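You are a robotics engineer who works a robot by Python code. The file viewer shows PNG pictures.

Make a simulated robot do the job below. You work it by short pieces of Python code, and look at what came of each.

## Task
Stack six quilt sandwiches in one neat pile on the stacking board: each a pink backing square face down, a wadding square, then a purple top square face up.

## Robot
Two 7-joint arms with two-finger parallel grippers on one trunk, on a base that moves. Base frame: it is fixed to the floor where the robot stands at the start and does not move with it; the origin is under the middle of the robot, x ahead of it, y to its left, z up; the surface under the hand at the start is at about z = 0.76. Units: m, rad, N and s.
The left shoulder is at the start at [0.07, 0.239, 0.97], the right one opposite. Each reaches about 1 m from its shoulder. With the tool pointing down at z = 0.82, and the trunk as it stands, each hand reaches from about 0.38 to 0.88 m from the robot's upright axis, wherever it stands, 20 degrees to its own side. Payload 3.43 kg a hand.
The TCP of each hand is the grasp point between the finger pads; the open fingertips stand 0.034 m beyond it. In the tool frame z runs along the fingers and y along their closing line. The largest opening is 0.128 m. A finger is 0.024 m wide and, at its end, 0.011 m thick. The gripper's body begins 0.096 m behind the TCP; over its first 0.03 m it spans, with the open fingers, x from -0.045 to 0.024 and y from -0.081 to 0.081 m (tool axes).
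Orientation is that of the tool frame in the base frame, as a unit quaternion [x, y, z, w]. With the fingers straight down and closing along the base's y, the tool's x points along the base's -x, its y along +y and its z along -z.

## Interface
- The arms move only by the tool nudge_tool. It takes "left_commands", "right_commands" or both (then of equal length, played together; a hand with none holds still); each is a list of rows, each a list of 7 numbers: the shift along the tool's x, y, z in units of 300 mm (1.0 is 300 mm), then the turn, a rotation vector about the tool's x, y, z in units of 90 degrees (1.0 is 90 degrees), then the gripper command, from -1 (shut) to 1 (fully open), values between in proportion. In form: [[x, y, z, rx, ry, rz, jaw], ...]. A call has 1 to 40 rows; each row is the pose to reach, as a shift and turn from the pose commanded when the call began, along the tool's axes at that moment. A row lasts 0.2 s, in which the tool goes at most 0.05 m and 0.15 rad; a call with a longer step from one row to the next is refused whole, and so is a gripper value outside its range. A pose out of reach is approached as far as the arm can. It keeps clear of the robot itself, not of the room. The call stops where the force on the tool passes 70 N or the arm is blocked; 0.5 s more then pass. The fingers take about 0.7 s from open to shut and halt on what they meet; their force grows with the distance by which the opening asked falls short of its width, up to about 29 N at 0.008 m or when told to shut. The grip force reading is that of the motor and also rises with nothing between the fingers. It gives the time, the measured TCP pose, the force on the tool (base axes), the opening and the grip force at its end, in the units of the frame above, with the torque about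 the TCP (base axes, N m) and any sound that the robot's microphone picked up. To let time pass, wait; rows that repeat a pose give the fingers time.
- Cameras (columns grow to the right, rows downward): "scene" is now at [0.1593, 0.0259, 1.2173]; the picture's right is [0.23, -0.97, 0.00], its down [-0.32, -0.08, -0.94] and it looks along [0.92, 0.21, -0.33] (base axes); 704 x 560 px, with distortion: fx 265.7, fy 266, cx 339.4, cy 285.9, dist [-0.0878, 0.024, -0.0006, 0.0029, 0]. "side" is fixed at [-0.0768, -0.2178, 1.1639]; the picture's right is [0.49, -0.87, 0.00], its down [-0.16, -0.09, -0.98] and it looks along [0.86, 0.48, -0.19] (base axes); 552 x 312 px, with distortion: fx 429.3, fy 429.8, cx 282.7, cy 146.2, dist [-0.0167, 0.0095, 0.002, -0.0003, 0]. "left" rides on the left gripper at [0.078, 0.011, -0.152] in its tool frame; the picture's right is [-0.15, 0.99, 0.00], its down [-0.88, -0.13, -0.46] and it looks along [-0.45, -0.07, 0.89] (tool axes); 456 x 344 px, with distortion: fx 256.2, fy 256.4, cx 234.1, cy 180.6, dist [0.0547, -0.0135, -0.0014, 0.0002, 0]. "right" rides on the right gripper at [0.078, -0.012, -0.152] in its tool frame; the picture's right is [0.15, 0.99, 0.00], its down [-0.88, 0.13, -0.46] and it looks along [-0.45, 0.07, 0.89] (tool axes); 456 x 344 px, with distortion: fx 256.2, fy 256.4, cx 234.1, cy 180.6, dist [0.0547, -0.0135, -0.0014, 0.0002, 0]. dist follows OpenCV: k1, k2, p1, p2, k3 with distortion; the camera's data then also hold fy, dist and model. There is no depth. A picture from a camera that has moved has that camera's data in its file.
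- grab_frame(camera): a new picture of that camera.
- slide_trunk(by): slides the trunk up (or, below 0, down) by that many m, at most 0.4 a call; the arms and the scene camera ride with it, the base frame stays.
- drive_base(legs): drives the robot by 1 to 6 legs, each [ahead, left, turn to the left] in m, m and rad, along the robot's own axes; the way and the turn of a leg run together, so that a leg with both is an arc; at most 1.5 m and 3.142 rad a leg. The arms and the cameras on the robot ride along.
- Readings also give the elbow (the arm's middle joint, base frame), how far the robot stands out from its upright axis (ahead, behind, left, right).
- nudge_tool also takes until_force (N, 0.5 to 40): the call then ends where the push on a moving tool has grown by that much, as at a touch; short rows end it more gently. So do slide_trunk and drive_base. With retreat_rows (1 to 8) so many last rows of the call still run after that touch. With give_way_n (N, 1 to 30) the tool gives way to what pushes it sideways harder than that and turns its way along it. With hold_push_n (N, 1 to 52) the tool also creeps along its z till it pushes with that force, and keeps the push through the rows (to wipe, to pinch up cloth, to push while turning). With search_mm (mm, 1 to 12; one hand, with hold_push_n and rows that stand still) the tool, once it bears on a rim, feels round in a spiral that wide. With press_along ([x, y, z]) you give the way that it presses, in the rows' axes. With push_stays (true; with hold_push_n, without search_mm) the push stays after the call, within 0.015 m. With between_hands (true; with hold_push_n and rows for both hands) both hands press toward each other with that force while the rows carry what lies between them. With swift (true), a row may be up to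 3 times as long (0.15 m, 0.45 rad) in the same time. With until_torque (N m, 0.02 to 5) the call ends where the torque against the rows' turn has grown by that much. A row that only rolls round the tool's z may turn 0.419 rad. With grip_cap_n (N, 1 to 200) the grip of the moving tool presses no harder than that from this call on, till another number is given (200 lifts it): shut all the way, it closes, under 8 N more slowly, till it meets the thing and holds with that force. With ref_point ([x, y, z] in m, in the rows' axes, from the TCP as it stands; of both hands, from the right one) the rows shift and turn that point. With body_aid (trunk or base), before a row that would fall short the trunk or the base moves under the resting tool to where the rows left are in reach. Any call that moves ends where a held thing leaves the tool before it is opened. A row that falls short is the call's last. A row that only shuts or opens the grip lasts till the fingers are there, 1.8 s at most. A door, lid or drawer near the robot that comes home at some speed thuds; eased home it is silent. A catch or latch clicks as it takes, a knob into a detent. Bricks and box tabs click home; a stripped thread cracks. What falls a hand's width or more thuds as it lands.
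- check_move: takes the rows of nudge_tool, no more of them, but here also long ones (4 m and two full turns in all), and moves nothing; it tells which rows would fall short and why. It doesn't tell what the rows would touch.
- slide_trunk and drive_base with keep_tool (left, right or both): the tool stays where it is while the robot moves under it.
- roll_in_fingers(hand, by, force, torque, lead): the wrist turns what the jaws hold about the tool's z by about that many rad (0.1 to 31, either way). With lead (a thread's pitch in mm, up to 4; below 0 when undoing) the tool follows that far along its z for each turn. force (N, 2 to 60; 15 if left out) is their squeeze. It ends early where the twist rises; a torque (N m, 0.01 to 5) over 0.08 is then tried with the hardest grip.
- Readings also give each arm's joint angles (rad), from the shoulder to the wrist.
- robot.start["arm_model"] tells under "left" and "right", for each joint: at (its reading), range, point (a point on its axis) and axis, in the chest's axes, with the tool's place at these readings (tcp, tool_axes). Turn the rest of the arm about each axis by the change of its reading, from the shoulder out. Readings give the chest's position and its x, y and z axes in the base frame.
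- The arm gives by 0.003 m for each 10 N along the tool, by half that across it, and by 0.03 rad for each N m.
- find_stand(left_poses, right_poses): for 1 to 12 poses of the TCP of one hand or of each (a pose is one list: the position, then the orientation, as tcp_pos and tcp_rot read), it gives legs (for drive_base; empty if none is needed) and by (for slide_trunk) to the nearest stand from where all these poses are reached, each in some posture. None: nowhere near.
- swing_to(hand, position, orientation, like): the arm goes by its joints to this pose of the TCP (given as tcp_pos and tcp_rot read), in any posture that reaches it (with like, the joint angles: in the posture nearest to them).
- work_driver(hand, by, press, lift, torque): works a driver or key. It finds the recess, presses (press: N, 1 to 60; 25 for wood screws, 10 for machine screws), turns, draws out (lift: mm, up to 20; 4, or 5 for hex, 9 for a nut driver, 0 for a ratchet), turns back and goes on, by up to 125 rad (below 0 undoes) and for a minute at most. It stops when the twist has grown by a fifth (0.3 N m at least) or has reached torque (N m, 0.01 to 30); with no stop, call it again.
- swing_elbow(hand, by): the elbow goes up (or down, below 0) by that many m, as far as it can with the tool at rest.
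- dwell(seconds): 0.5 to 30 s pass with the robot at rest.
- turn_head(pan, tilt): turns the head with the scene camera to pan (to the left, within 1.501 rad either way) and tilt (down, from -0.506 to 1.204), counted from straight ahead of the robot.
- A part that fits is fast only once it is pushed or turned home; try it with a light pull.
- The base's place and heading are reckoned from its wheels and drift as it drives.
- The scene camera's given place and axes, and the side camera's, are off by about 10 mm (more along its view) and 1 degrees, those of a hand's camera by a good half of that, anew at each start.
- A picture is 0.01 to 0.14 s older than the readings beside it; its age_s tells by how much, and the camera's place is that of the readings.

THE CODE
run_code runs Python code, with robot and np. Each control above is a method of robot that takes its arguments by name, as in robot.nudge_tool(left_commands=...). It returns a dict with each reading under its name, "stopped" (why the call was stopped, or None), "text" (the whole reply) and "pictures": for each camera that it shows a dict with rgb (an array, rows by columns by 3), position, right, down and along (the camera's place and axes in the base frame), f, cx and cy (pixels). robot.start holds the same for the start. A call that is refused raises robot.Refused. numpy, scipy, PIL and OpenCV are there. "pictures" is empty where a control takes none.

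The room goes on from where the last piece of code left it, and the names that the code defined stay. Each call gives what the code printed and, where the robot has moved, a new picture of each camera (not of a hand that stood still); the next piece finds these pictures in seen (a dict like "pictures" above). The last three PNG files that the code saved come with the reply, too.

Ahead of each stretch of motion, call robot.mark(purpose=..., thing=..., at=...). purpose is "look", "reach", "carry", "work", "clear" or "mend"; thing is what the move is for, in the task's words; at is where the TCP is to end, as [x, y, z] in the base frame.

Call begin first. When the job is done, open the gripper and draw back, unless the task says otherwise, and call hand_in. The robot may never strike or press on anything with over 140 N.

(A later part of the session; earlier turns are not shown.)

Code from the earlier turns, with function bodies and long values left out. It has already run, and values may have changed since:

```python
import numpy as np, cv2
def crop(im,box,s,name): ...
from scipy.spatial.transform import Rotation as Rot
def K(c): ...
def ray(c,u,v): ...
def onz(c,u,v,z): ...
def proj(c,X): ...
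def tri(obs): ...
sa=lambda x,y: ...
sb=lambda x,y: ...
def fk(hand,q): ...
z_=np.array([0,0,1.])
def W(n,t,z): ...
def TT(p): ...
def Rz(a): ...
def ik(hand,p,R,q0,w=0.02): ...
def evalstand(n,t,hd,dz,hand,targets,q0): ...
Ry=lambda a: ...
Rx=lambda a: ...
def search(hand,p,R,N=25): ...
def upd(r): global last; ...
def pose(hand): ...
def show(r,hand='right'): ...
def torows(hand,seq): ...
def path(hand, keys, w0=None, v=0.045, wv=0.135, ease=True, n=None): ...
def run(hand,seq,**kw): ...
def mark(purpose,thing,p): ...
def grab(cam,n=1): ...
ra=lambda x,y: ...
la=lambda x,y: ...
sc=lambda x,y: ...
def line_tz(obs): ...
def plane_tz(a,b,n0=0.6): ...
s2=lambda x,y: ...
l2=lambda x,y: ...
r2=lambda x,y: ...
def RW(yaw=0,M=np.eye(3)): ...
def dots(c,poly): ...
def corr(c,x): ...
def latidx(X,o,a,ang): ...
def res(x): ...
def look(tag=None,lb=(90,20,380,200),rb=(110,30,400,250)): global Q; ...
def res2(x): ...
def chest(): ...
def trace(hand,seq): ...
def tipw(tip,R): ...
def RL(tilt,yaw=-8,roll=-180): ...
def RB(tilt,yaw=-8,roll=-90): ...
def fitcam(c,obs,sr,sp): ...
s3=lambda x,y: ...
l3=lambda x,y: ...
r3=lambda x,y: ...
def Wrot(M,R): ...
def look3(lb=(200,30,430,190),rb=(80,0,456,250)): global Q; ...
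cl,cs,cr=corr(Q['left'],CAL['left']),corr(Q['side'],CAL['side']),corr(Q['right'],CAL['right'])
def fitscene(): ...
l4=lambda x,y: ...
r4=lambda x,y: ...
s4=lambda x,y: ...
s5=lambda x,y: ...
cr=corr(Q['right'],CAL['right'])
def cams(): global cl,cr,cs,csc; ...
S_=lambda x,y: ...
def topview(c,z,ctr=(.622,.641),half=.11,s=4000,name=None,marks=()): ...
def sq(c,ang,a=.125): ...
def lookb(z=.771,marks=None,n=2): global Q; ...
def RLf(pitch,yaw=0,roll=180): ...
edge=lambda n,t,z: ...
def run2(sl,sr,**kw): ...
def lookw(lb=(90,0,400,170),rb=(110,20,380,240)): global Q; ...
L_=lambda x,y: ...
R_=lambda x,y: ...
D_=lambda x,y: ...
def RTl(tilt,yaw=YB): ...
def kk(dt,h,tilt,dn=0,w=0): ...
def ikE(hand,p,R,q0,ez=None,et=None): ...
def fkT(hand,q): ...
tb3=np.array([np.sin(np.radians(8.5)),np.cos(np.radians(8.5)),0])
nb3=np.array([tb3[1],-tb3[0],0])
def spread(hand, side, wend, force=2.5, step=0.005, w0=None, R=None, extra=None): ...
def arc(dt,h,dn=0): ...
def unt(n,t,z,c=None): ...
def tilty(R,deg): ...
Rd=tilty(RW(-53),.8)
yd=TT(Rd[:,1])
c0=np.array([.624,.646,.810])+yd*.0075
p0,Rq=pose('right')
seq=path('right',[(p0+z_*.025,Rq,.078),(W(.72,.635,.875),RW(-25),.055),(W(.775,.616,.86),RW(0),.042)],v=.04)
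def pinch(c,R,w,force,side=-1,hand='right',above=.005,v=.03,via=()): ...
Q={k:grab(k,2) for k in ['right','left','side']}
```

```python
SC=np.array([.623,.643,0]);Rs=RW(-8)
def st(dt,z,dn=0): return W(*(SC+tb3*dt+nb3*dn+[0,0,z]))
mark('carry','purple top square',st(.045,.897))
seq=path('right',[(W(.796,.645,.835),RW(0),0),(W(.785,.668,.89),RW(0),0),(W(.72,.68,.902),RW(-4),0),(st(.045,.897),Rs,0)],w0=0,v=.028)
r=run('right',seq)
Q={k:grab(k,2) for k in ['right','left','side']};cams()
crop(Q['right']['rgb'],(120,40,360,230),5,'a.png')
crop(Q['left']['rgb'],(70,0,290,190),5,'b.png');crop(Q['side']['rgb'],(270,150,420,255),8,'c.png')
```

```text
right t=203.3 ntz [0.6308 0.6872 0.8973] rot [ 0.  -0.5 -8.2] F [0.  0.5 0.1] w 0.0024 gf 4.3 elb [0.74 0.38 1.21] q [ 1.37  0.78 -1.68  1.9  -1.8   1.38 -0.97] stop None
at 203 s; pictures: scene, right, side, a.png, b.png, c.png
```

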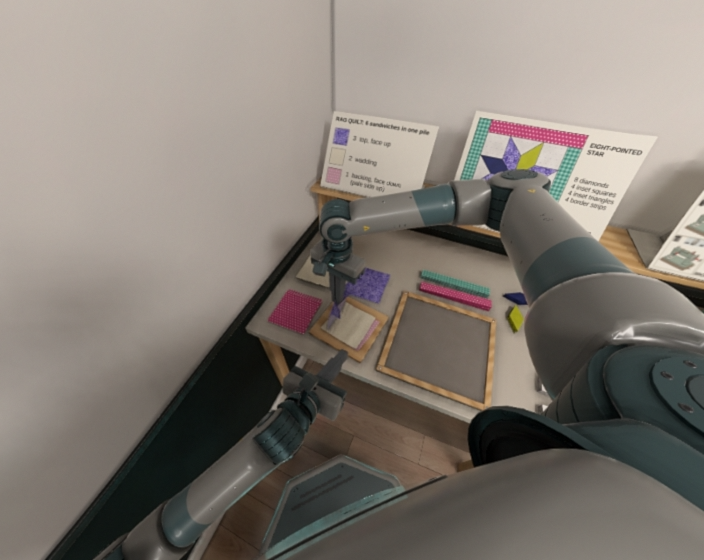

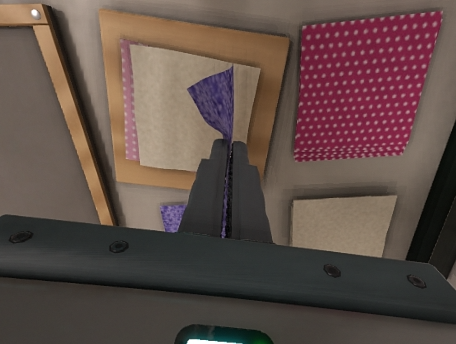

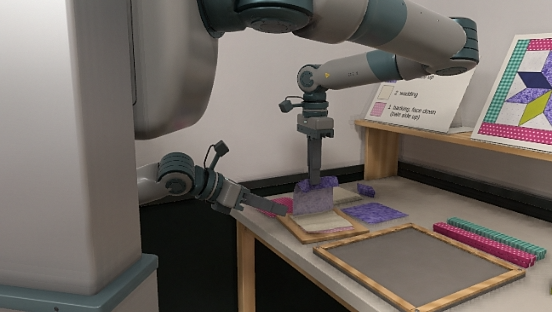

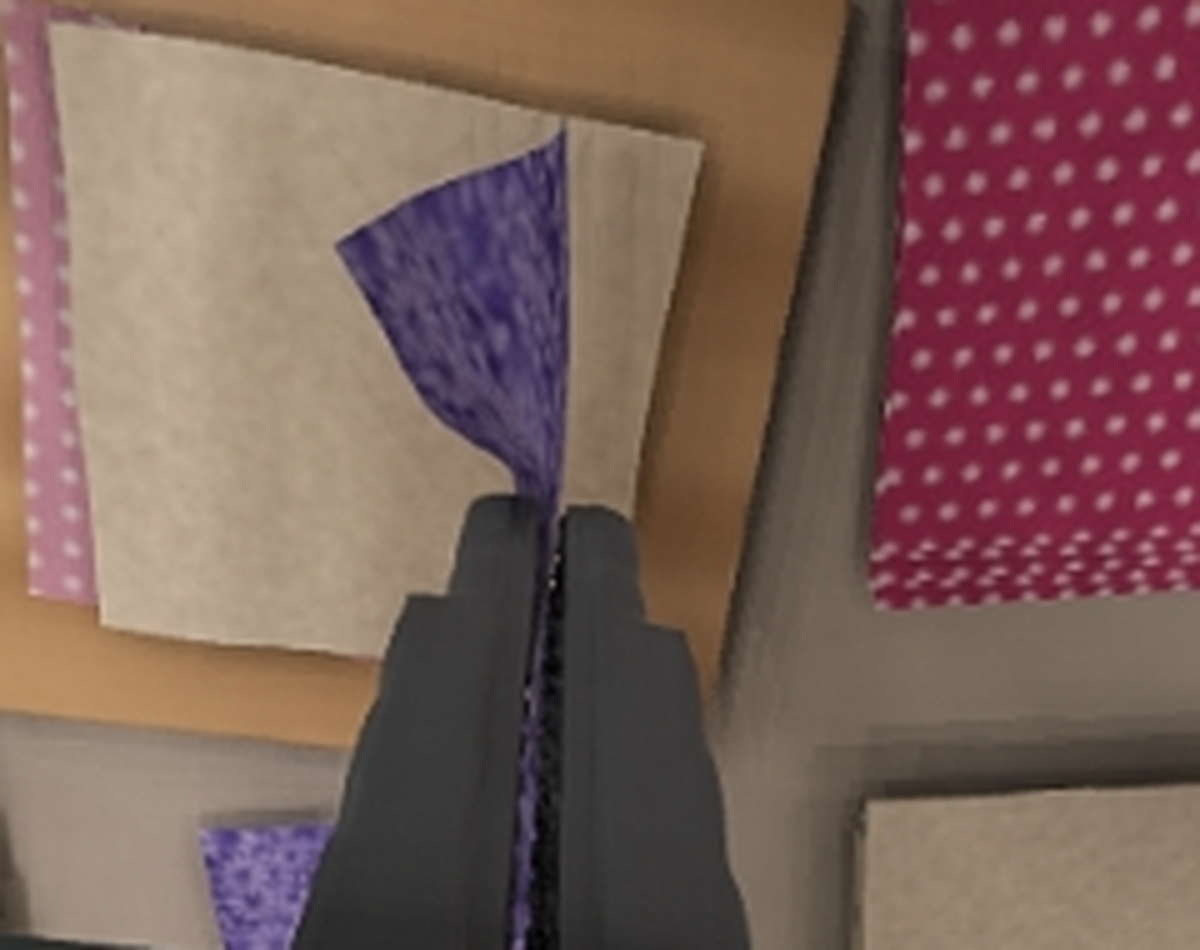

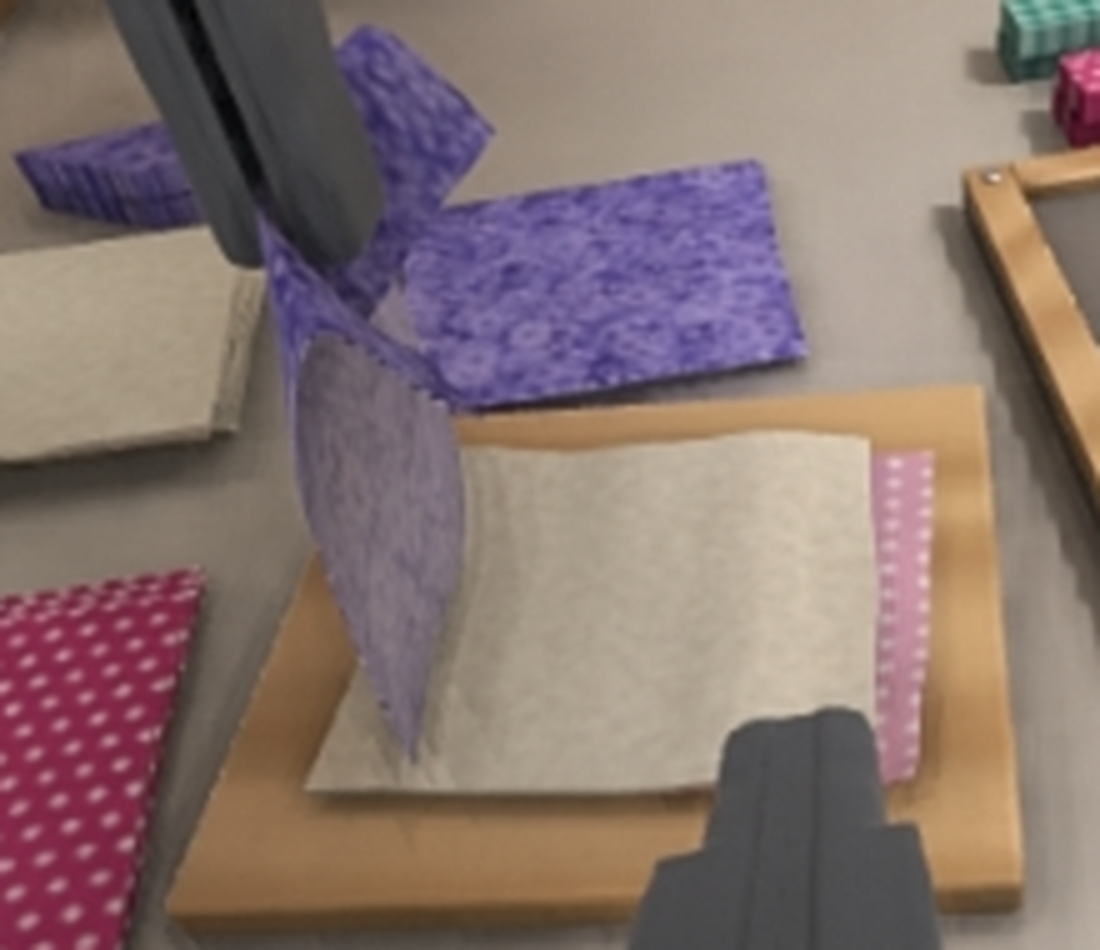

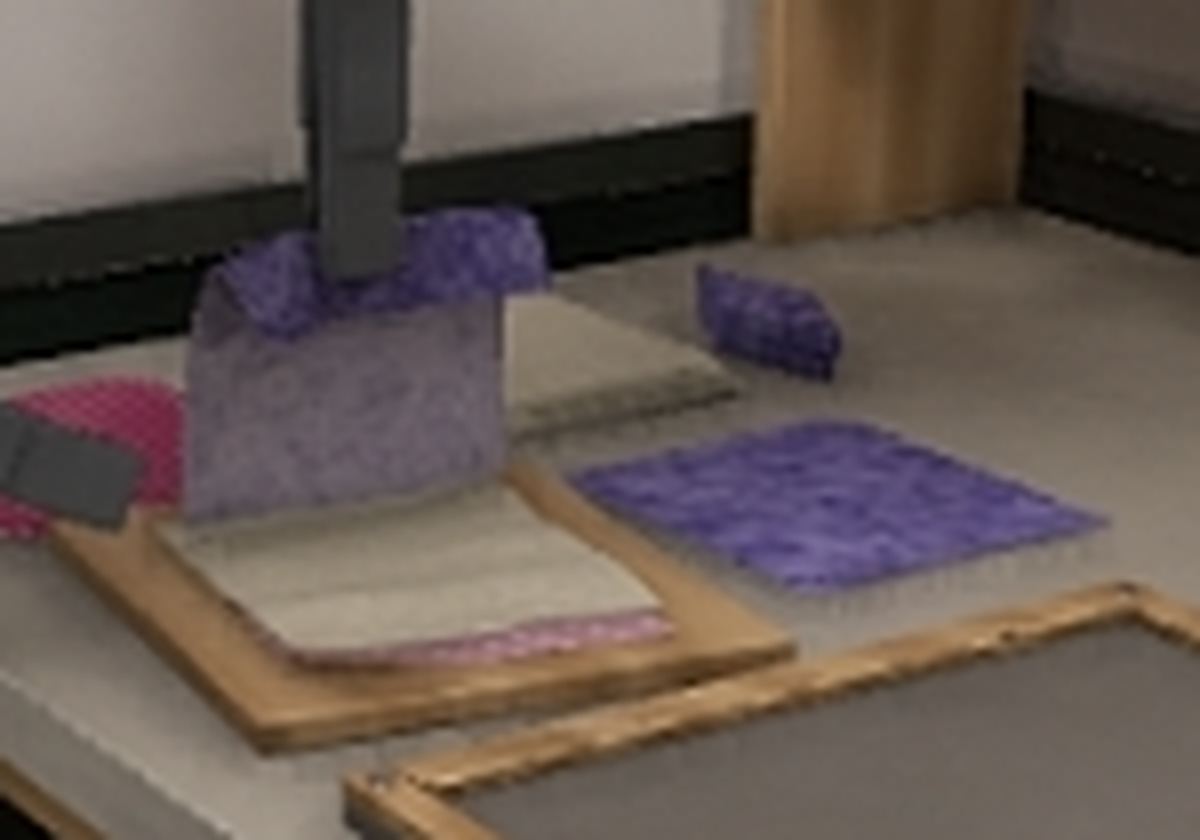

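```python
def rollkeys(L,zc,R,dn=0,dt0=.0615,x0=-.002):
    # trailing edge rests at dt0; keys for the hand as it rolls the sheet down toward -t
    ks=[(x0,L+.004),(.085*L,.96*L),(.35*L,.87*L),(.65*L,.66*L),(.865*L,.41*L),(.97*L,.2*L),(L,.005)]
    return [(st(dt0-x,zc+h,dn),R,0) for x,h in ks]
zc=.8108;Rt=tilty(Rs,-.4)
mark('carry','purple top square',st(-.0145,zc))
r=run('right',path('right',rollkeys(.076,zc,Rt,dn=-.001),w0=0,v=.013))
Q={k:grab(k,2) for k in ['right','left','side']};cams()
topview(cr,.776,ctr=(.622,.645),name='a.png',marks=[sq(SC,-8,.123)])
crop(Q['left']['rgb'],(90,40,290,190),6,'b.png');crop(Q['side']['rgb'],(280,180,390,255),10,'c.png')
```

```text
right t=206.3 ntz [0.6187 0.6286 0.8148] rot [-0.3  0.4 -8. ] F [-0.1 -0.3  0.9] w 0.0024 gf 4.0 elb [0.74 0.33 1.17] q [ 1.24  0.86 -1.76  1.96 -1.95  1.26 -0.94] stop None
at 206 s; pictures: scene, right, side, a.png, b.png, c.png
```

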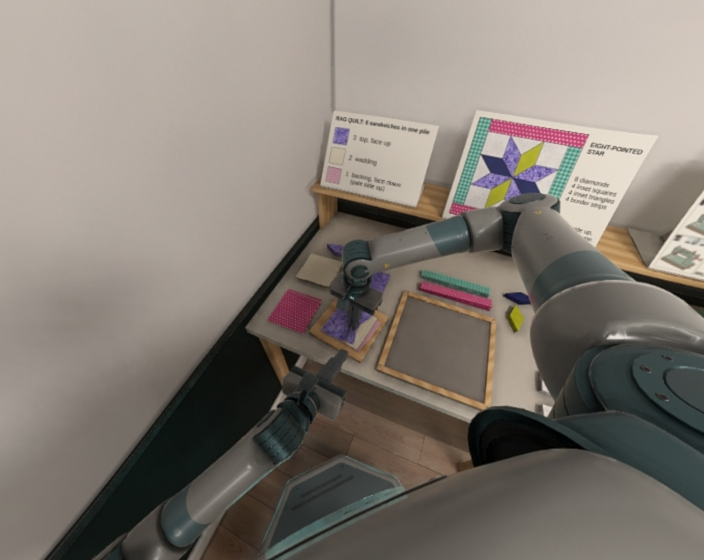

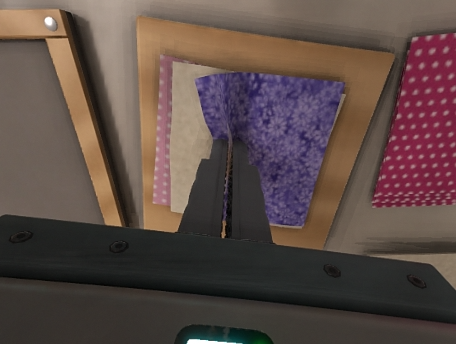

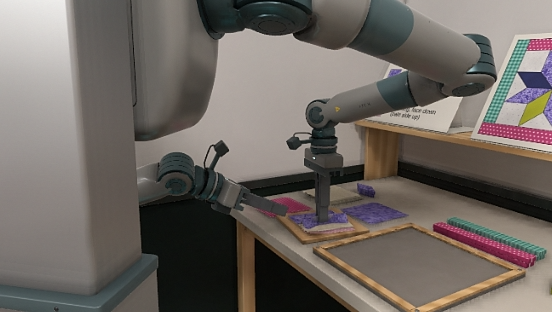

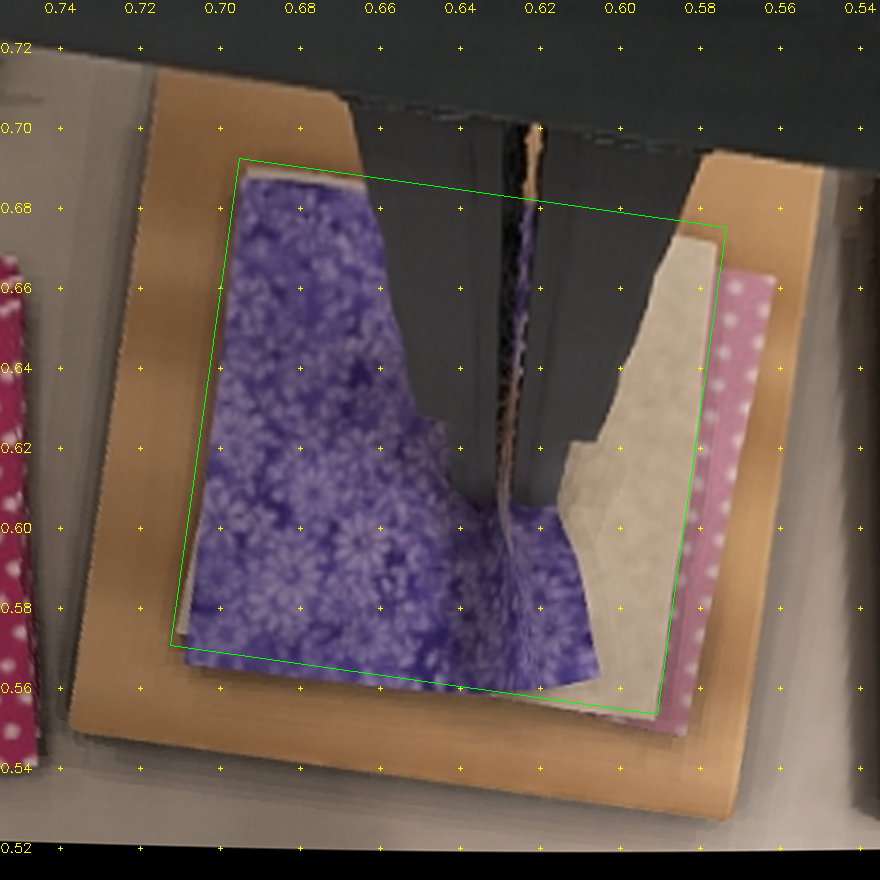

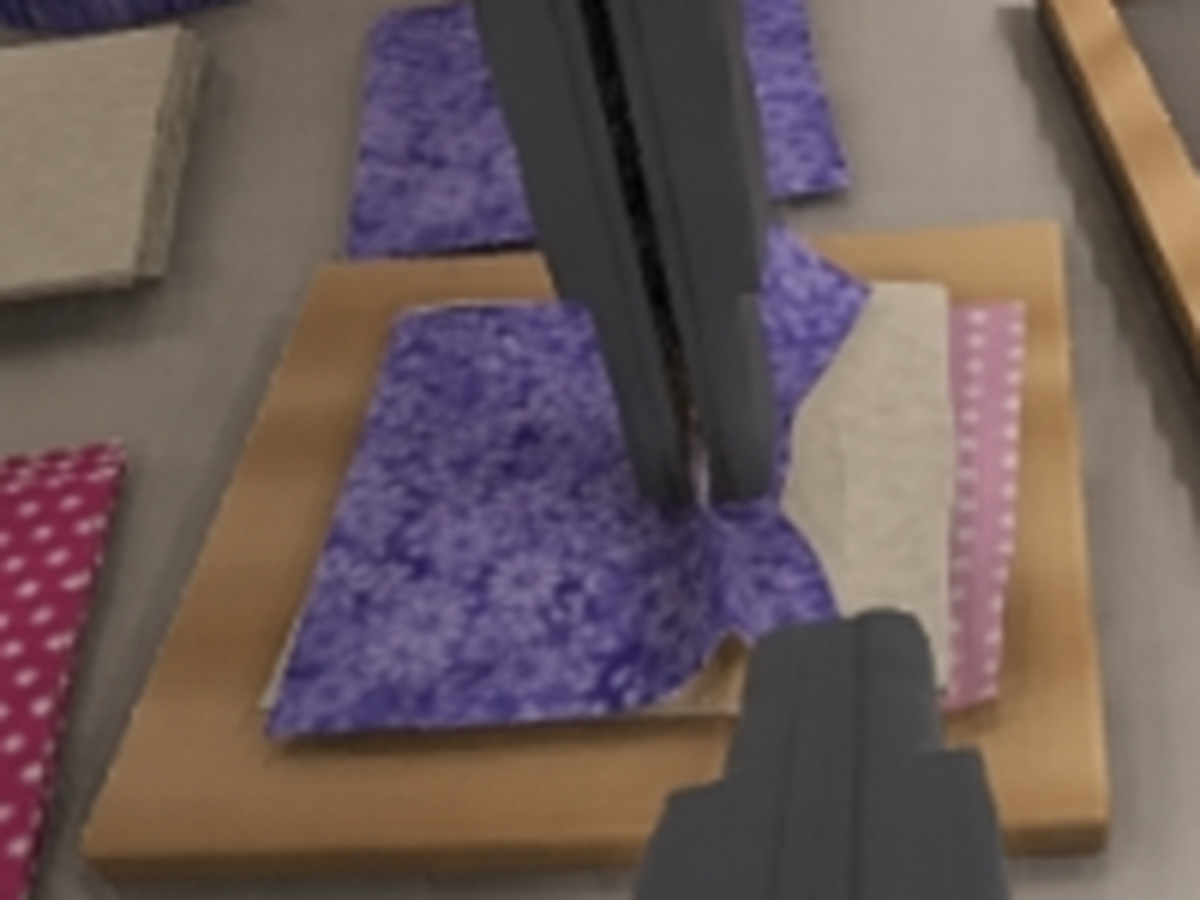

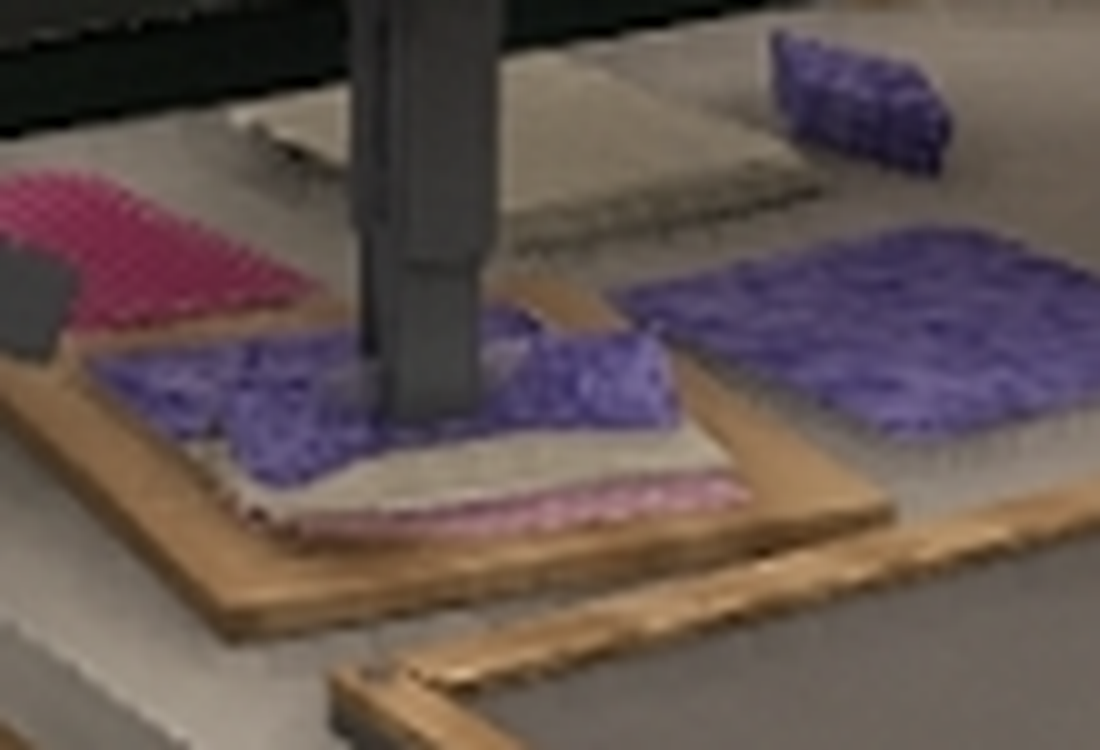

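```python
p0,_=pose('right')
mark('clear','purple top square',st(-.035,zc))
r=run('right',[(st(-.0145,zc-.005,.0),Rt,0)],until_force=1.5)
r=spread('right',-1,.043,force=3,R=Rt)
Q={k:grab(k,2) for k in ['right','left','side']};cams()
topview(cr,.776,ctr=(.622,.645),name='a.png',marks=[sq(SC,-8,.123)])
crop(Q['left']['rgb'],(90,40,290,190),6,'b.png');crop(Q['side']['rgb'],(280,180,390,255),10,'c.png')
```

```text
right t=207.4 ntz [0.62   0.6292 0.8098] rot [-0.3  0.3 -8. ] F [-0.1  0.5  1.9] w 0.0024 gf 3.8 elb [0.74 0.33 1.17] q [ 1.23  0.86 -1.76  1.95 -1.96  1.26 -0.95] stop stopped in row 1 (right hand): the force on the tool changed by as much as was asked; the commanded pose now lies on the row's line, as far along as the tool got
right t=209.6 ntz [0.6164 0.6108 0.8115] rot [-0.6 -0.3 -8. ] F [0.3 1.7 2.7] w 0.0426 gf 0.0 elb [0.74 0.32 1.17] q [ 1.22  0.89 -1.76  2.   -1.99  1.26 -0.93] stop None
at 210 s; pictures: scene, right, side, a.png, b.png, c.png
```

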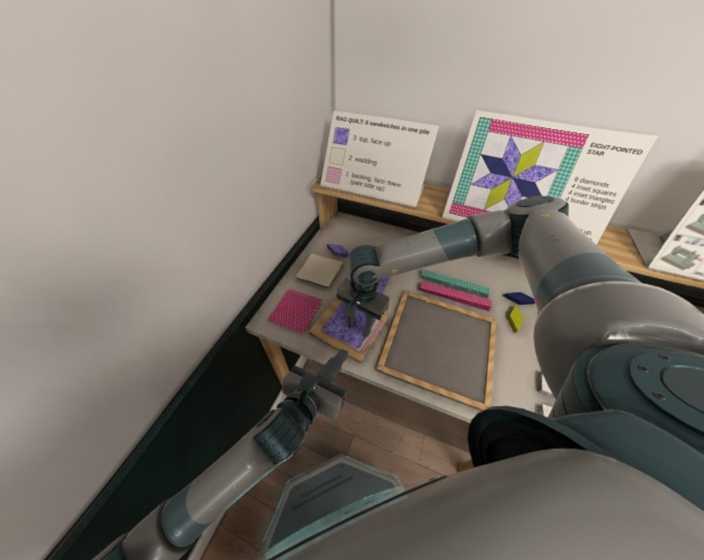

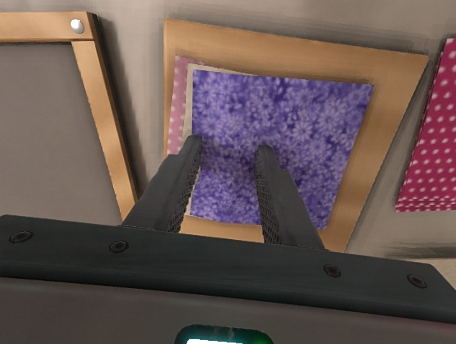

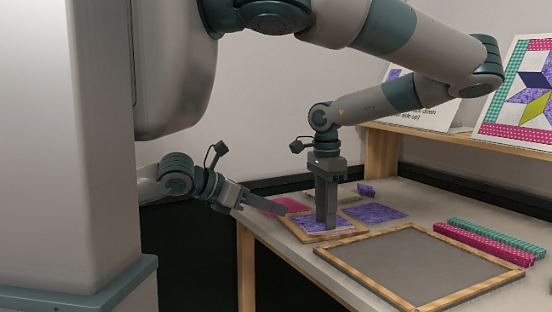

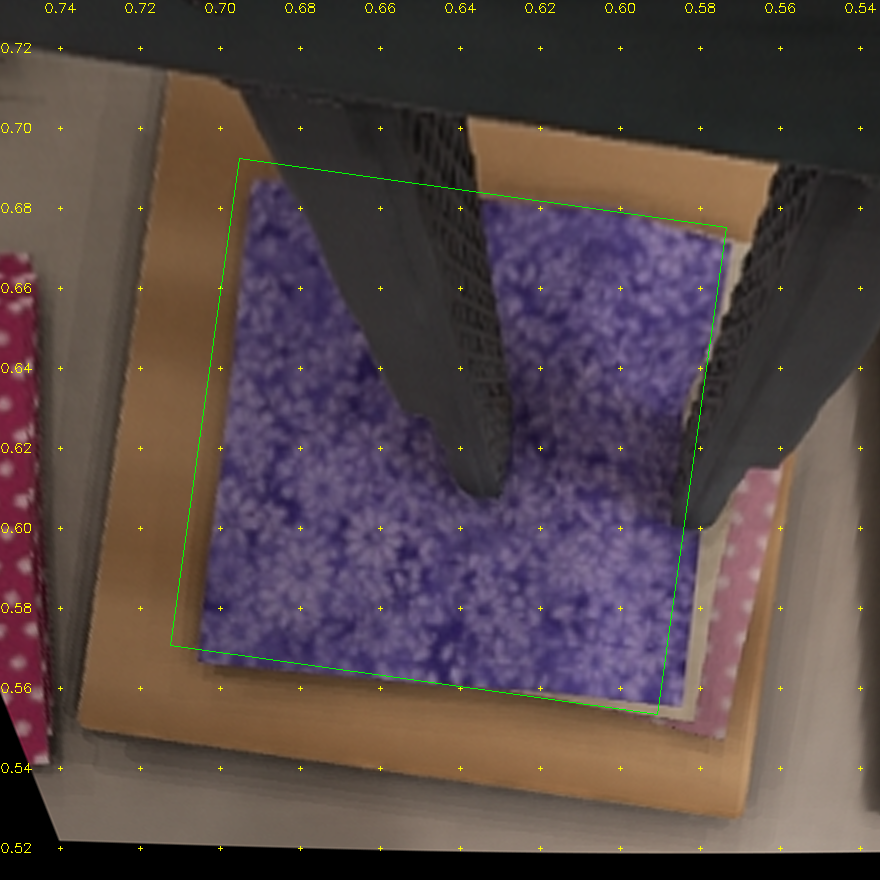

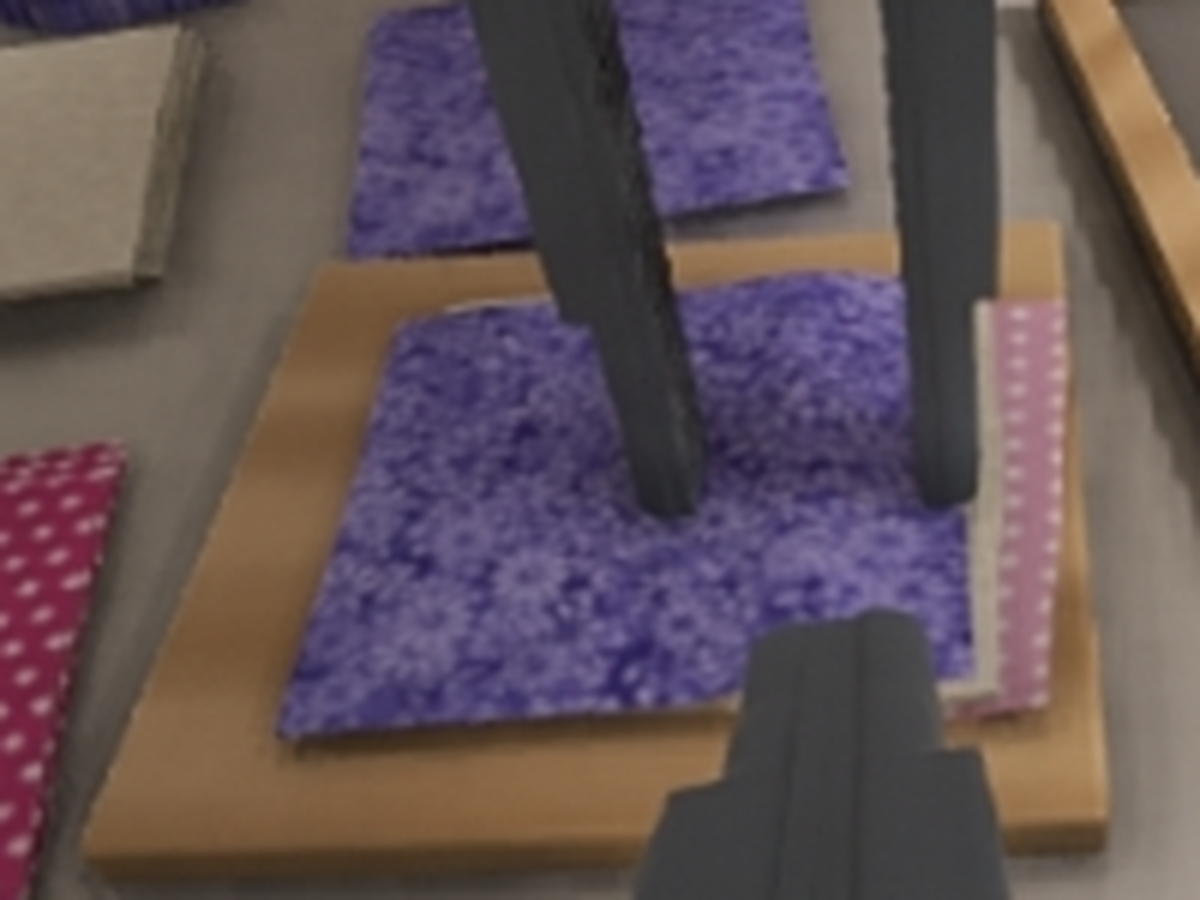

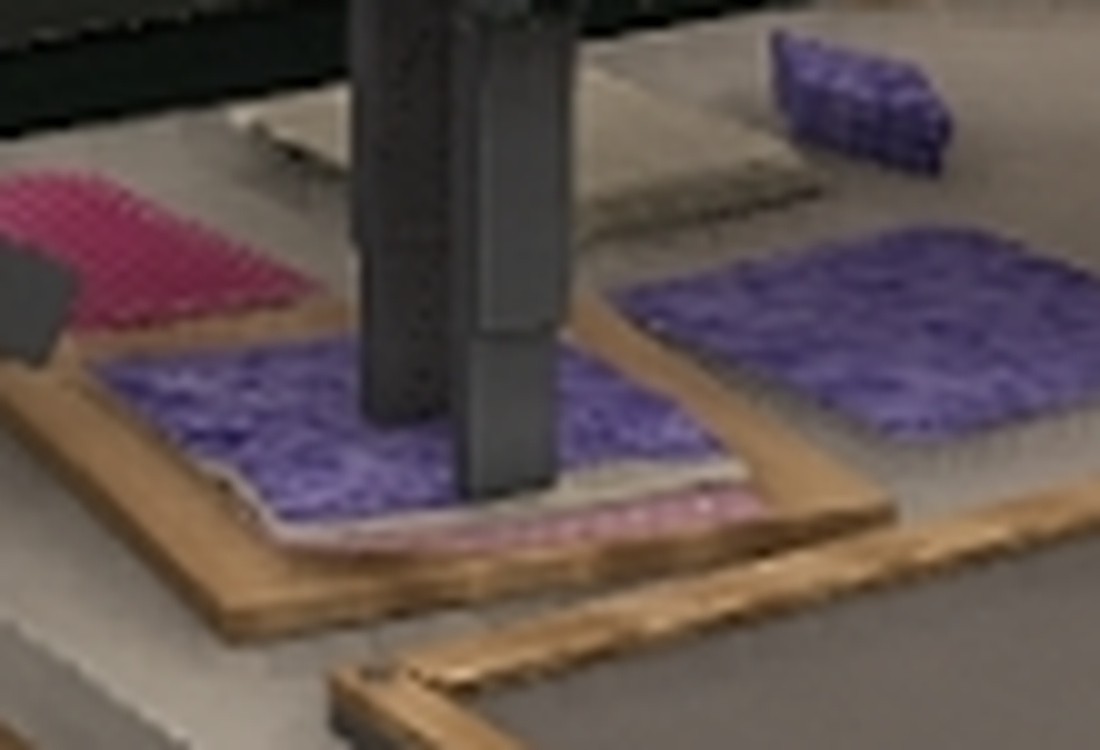

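```python
p0,_=pose('right');T0=TT(p0)
mark('carry','purple top square',arc(.011,0,.001))
r=run('right',[(arc(.011*s,0,.001*s),Rs,.043) for s in [.15,.5,.85,1]],hold_push_n=2.5)
mark('reach','pink backing squares',W(.588,.826,.80))
seq=path('right',[(arc(.011,.025),Rs,.045),(W(.61,.72,.875),RW(-4),.06),(W(.59,.815,.86),RW(0),.07)],w0=.043,v=.04);trace('right',seq)
r=run('right',seq)
Q={k:grab(k,3) for k in ['right','left','side']};cams()
topview(cr,.765,ctr=(.61,.80),name='a.png',half=.11)
crop(Q['left']['rgb'],(90,40,290,190),6,'b.png');crop(Q['right']['rgb'],(150,130,340,250),6,'c.png')
```

```text
right t=210.9 ntz [0.6202 0.6198 0.8105] rot [-0.   0.1 -8. ] F [-0.6 -1.2  1.8] w 0.0426 gf 0.0 elb [0.74 0.33 1.16] q [ 1.22  0.88 -1.76  1.97 -1.97  1.26 -0.94] stop None
0 0.0 [ 1.25  0.89 -1.74  2.   -1.94  1.29 -0.94] elb [0.74 0.33 1.18] wr [0.62 0.62 1.07]
3 0.0 [ 1.34  0.67 -1.69  1.81 -1.81  1.36 -1.03] elb [0.73 0.42 1.19] wr [0.61 0.72 1.11]
6 0.0 [ 1.33  0.46 -1.68  1.54 -1.78  1.35 -1.15] elb [0.7  0.5  1.18] wr [0.59 0.82 1.1 ]
right t=213.5 ntz [0.5897 0.8145 0.862 ] rot [ 0.  -0.1 -0.2] F [1.  0.1 0.5] w 0.0699 gf 0.0 elb [0.7  0.5  1.18] q [ 1.34  0.46 -1.68  1.56 -1.78  1.36 -1.13] stop None
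at 214 s; pictures: scene, right, side, a.png, b.png, c.png
```

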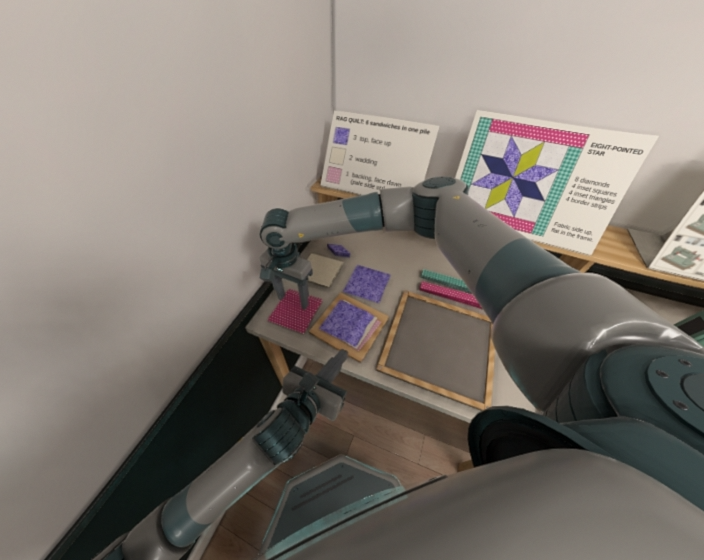

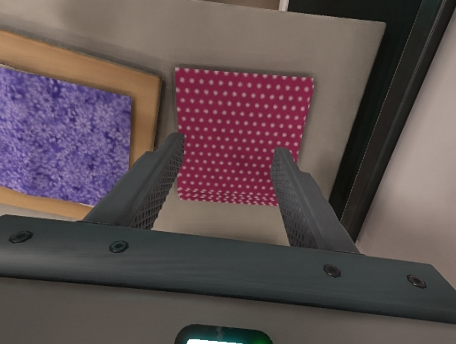

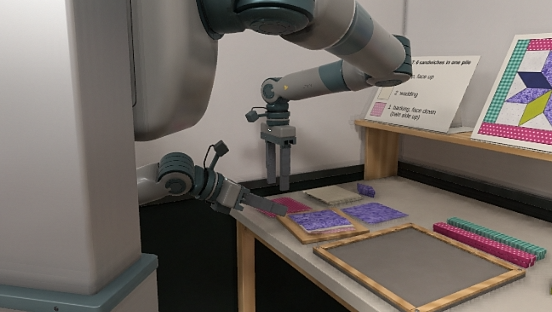

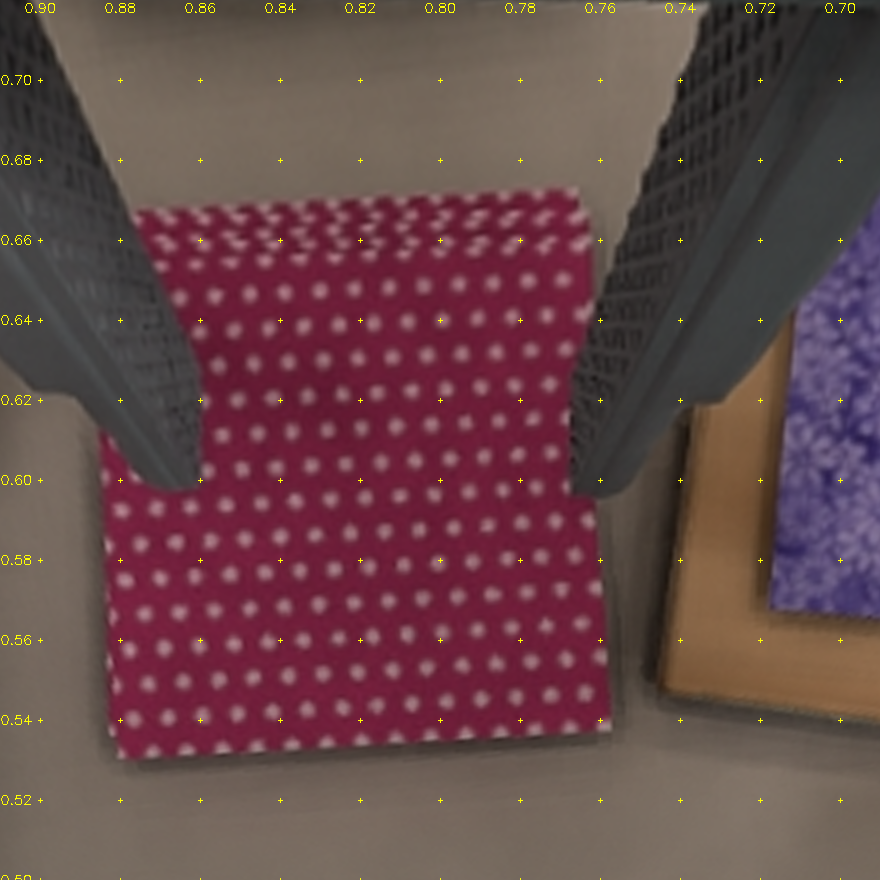

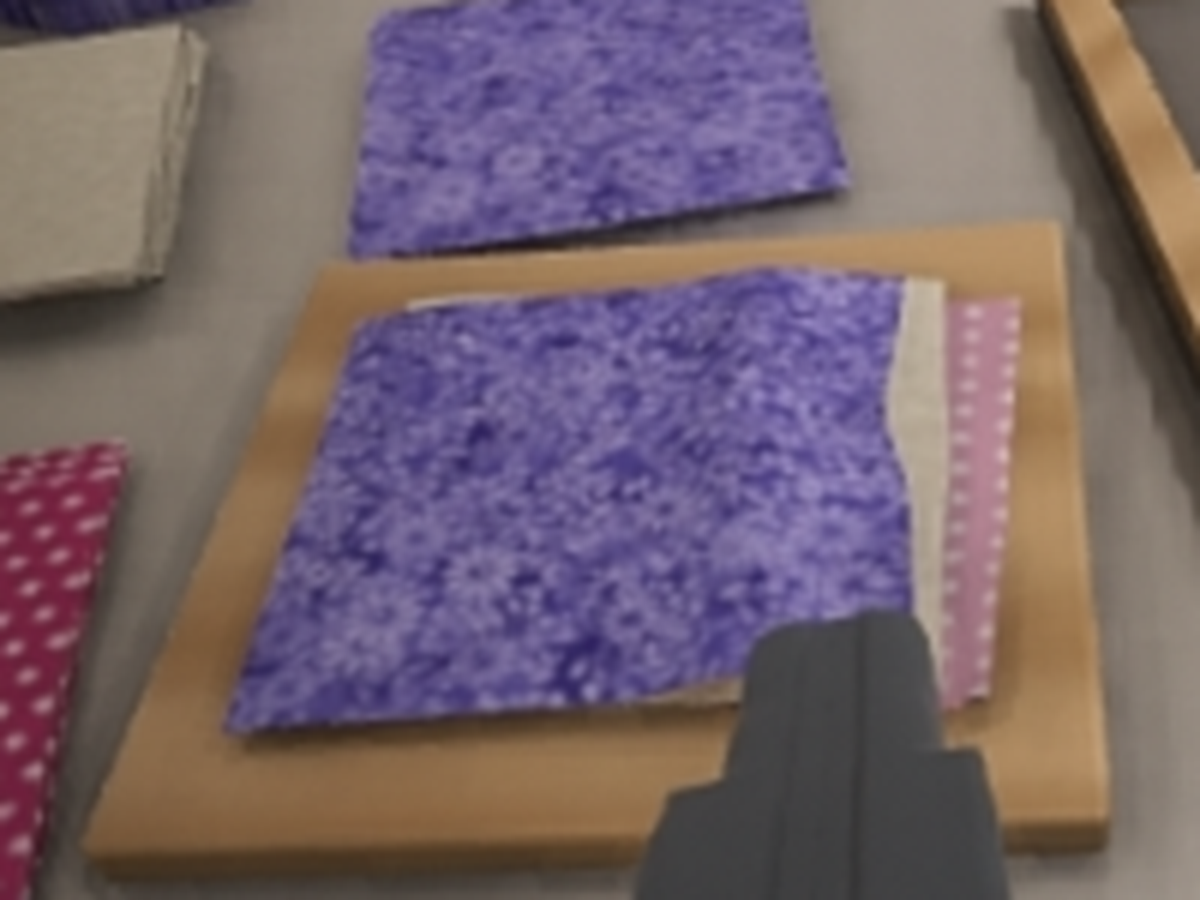

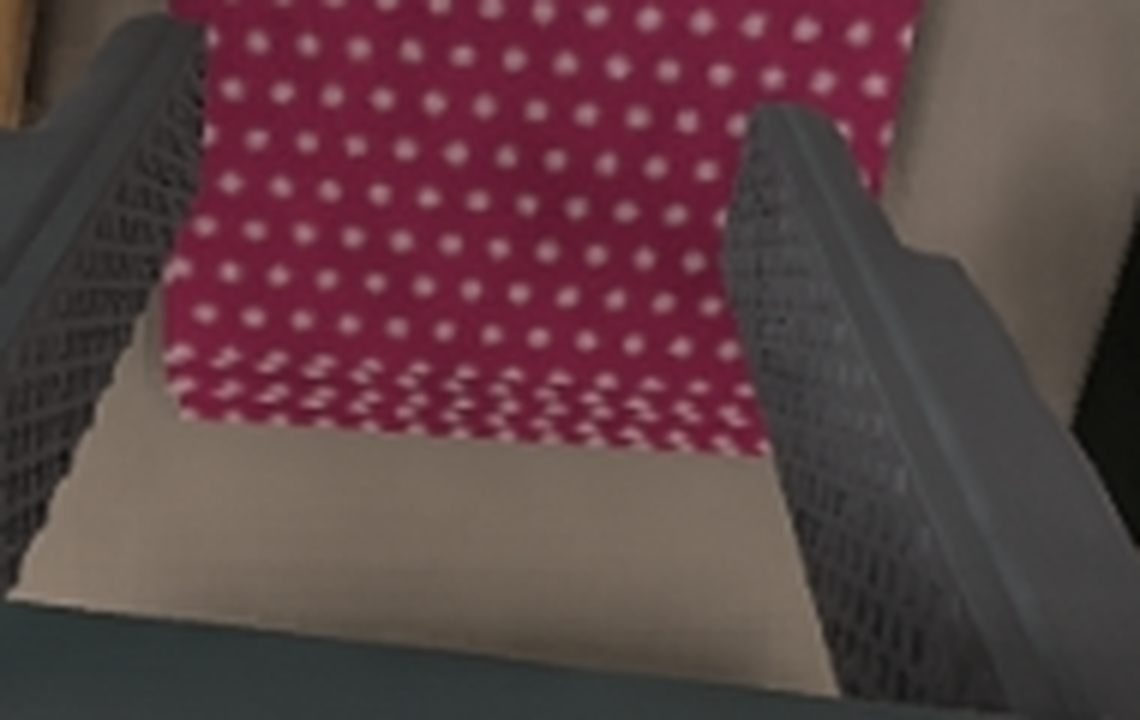

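```python
topview(cr,.776,ctr=(.622,.665),name='a.png',half=.1,marks=[sq((.623,.641),-8,.123)])
topview(cl,.776,ctr=(.622,.645),name='b.png',half=.1,marks=[sq((.623,.641),-8,.123)])
crop(Q['side']['rgb'],(285,195,370,250),13,'c.png')
print([TT(onz(cr,u,v,.76)).round(4) for u,v in [(250,5.5),(300,12),(385,22)]])
```

```text
[array([0.4849, 0.8163, 0.76  ]), array([0.4842, 0.8576, 0.76  ]), array([0.483 , 0.9288, 0.76  ])]
at 214 s; pictures: a.png, b.png, c.png
```

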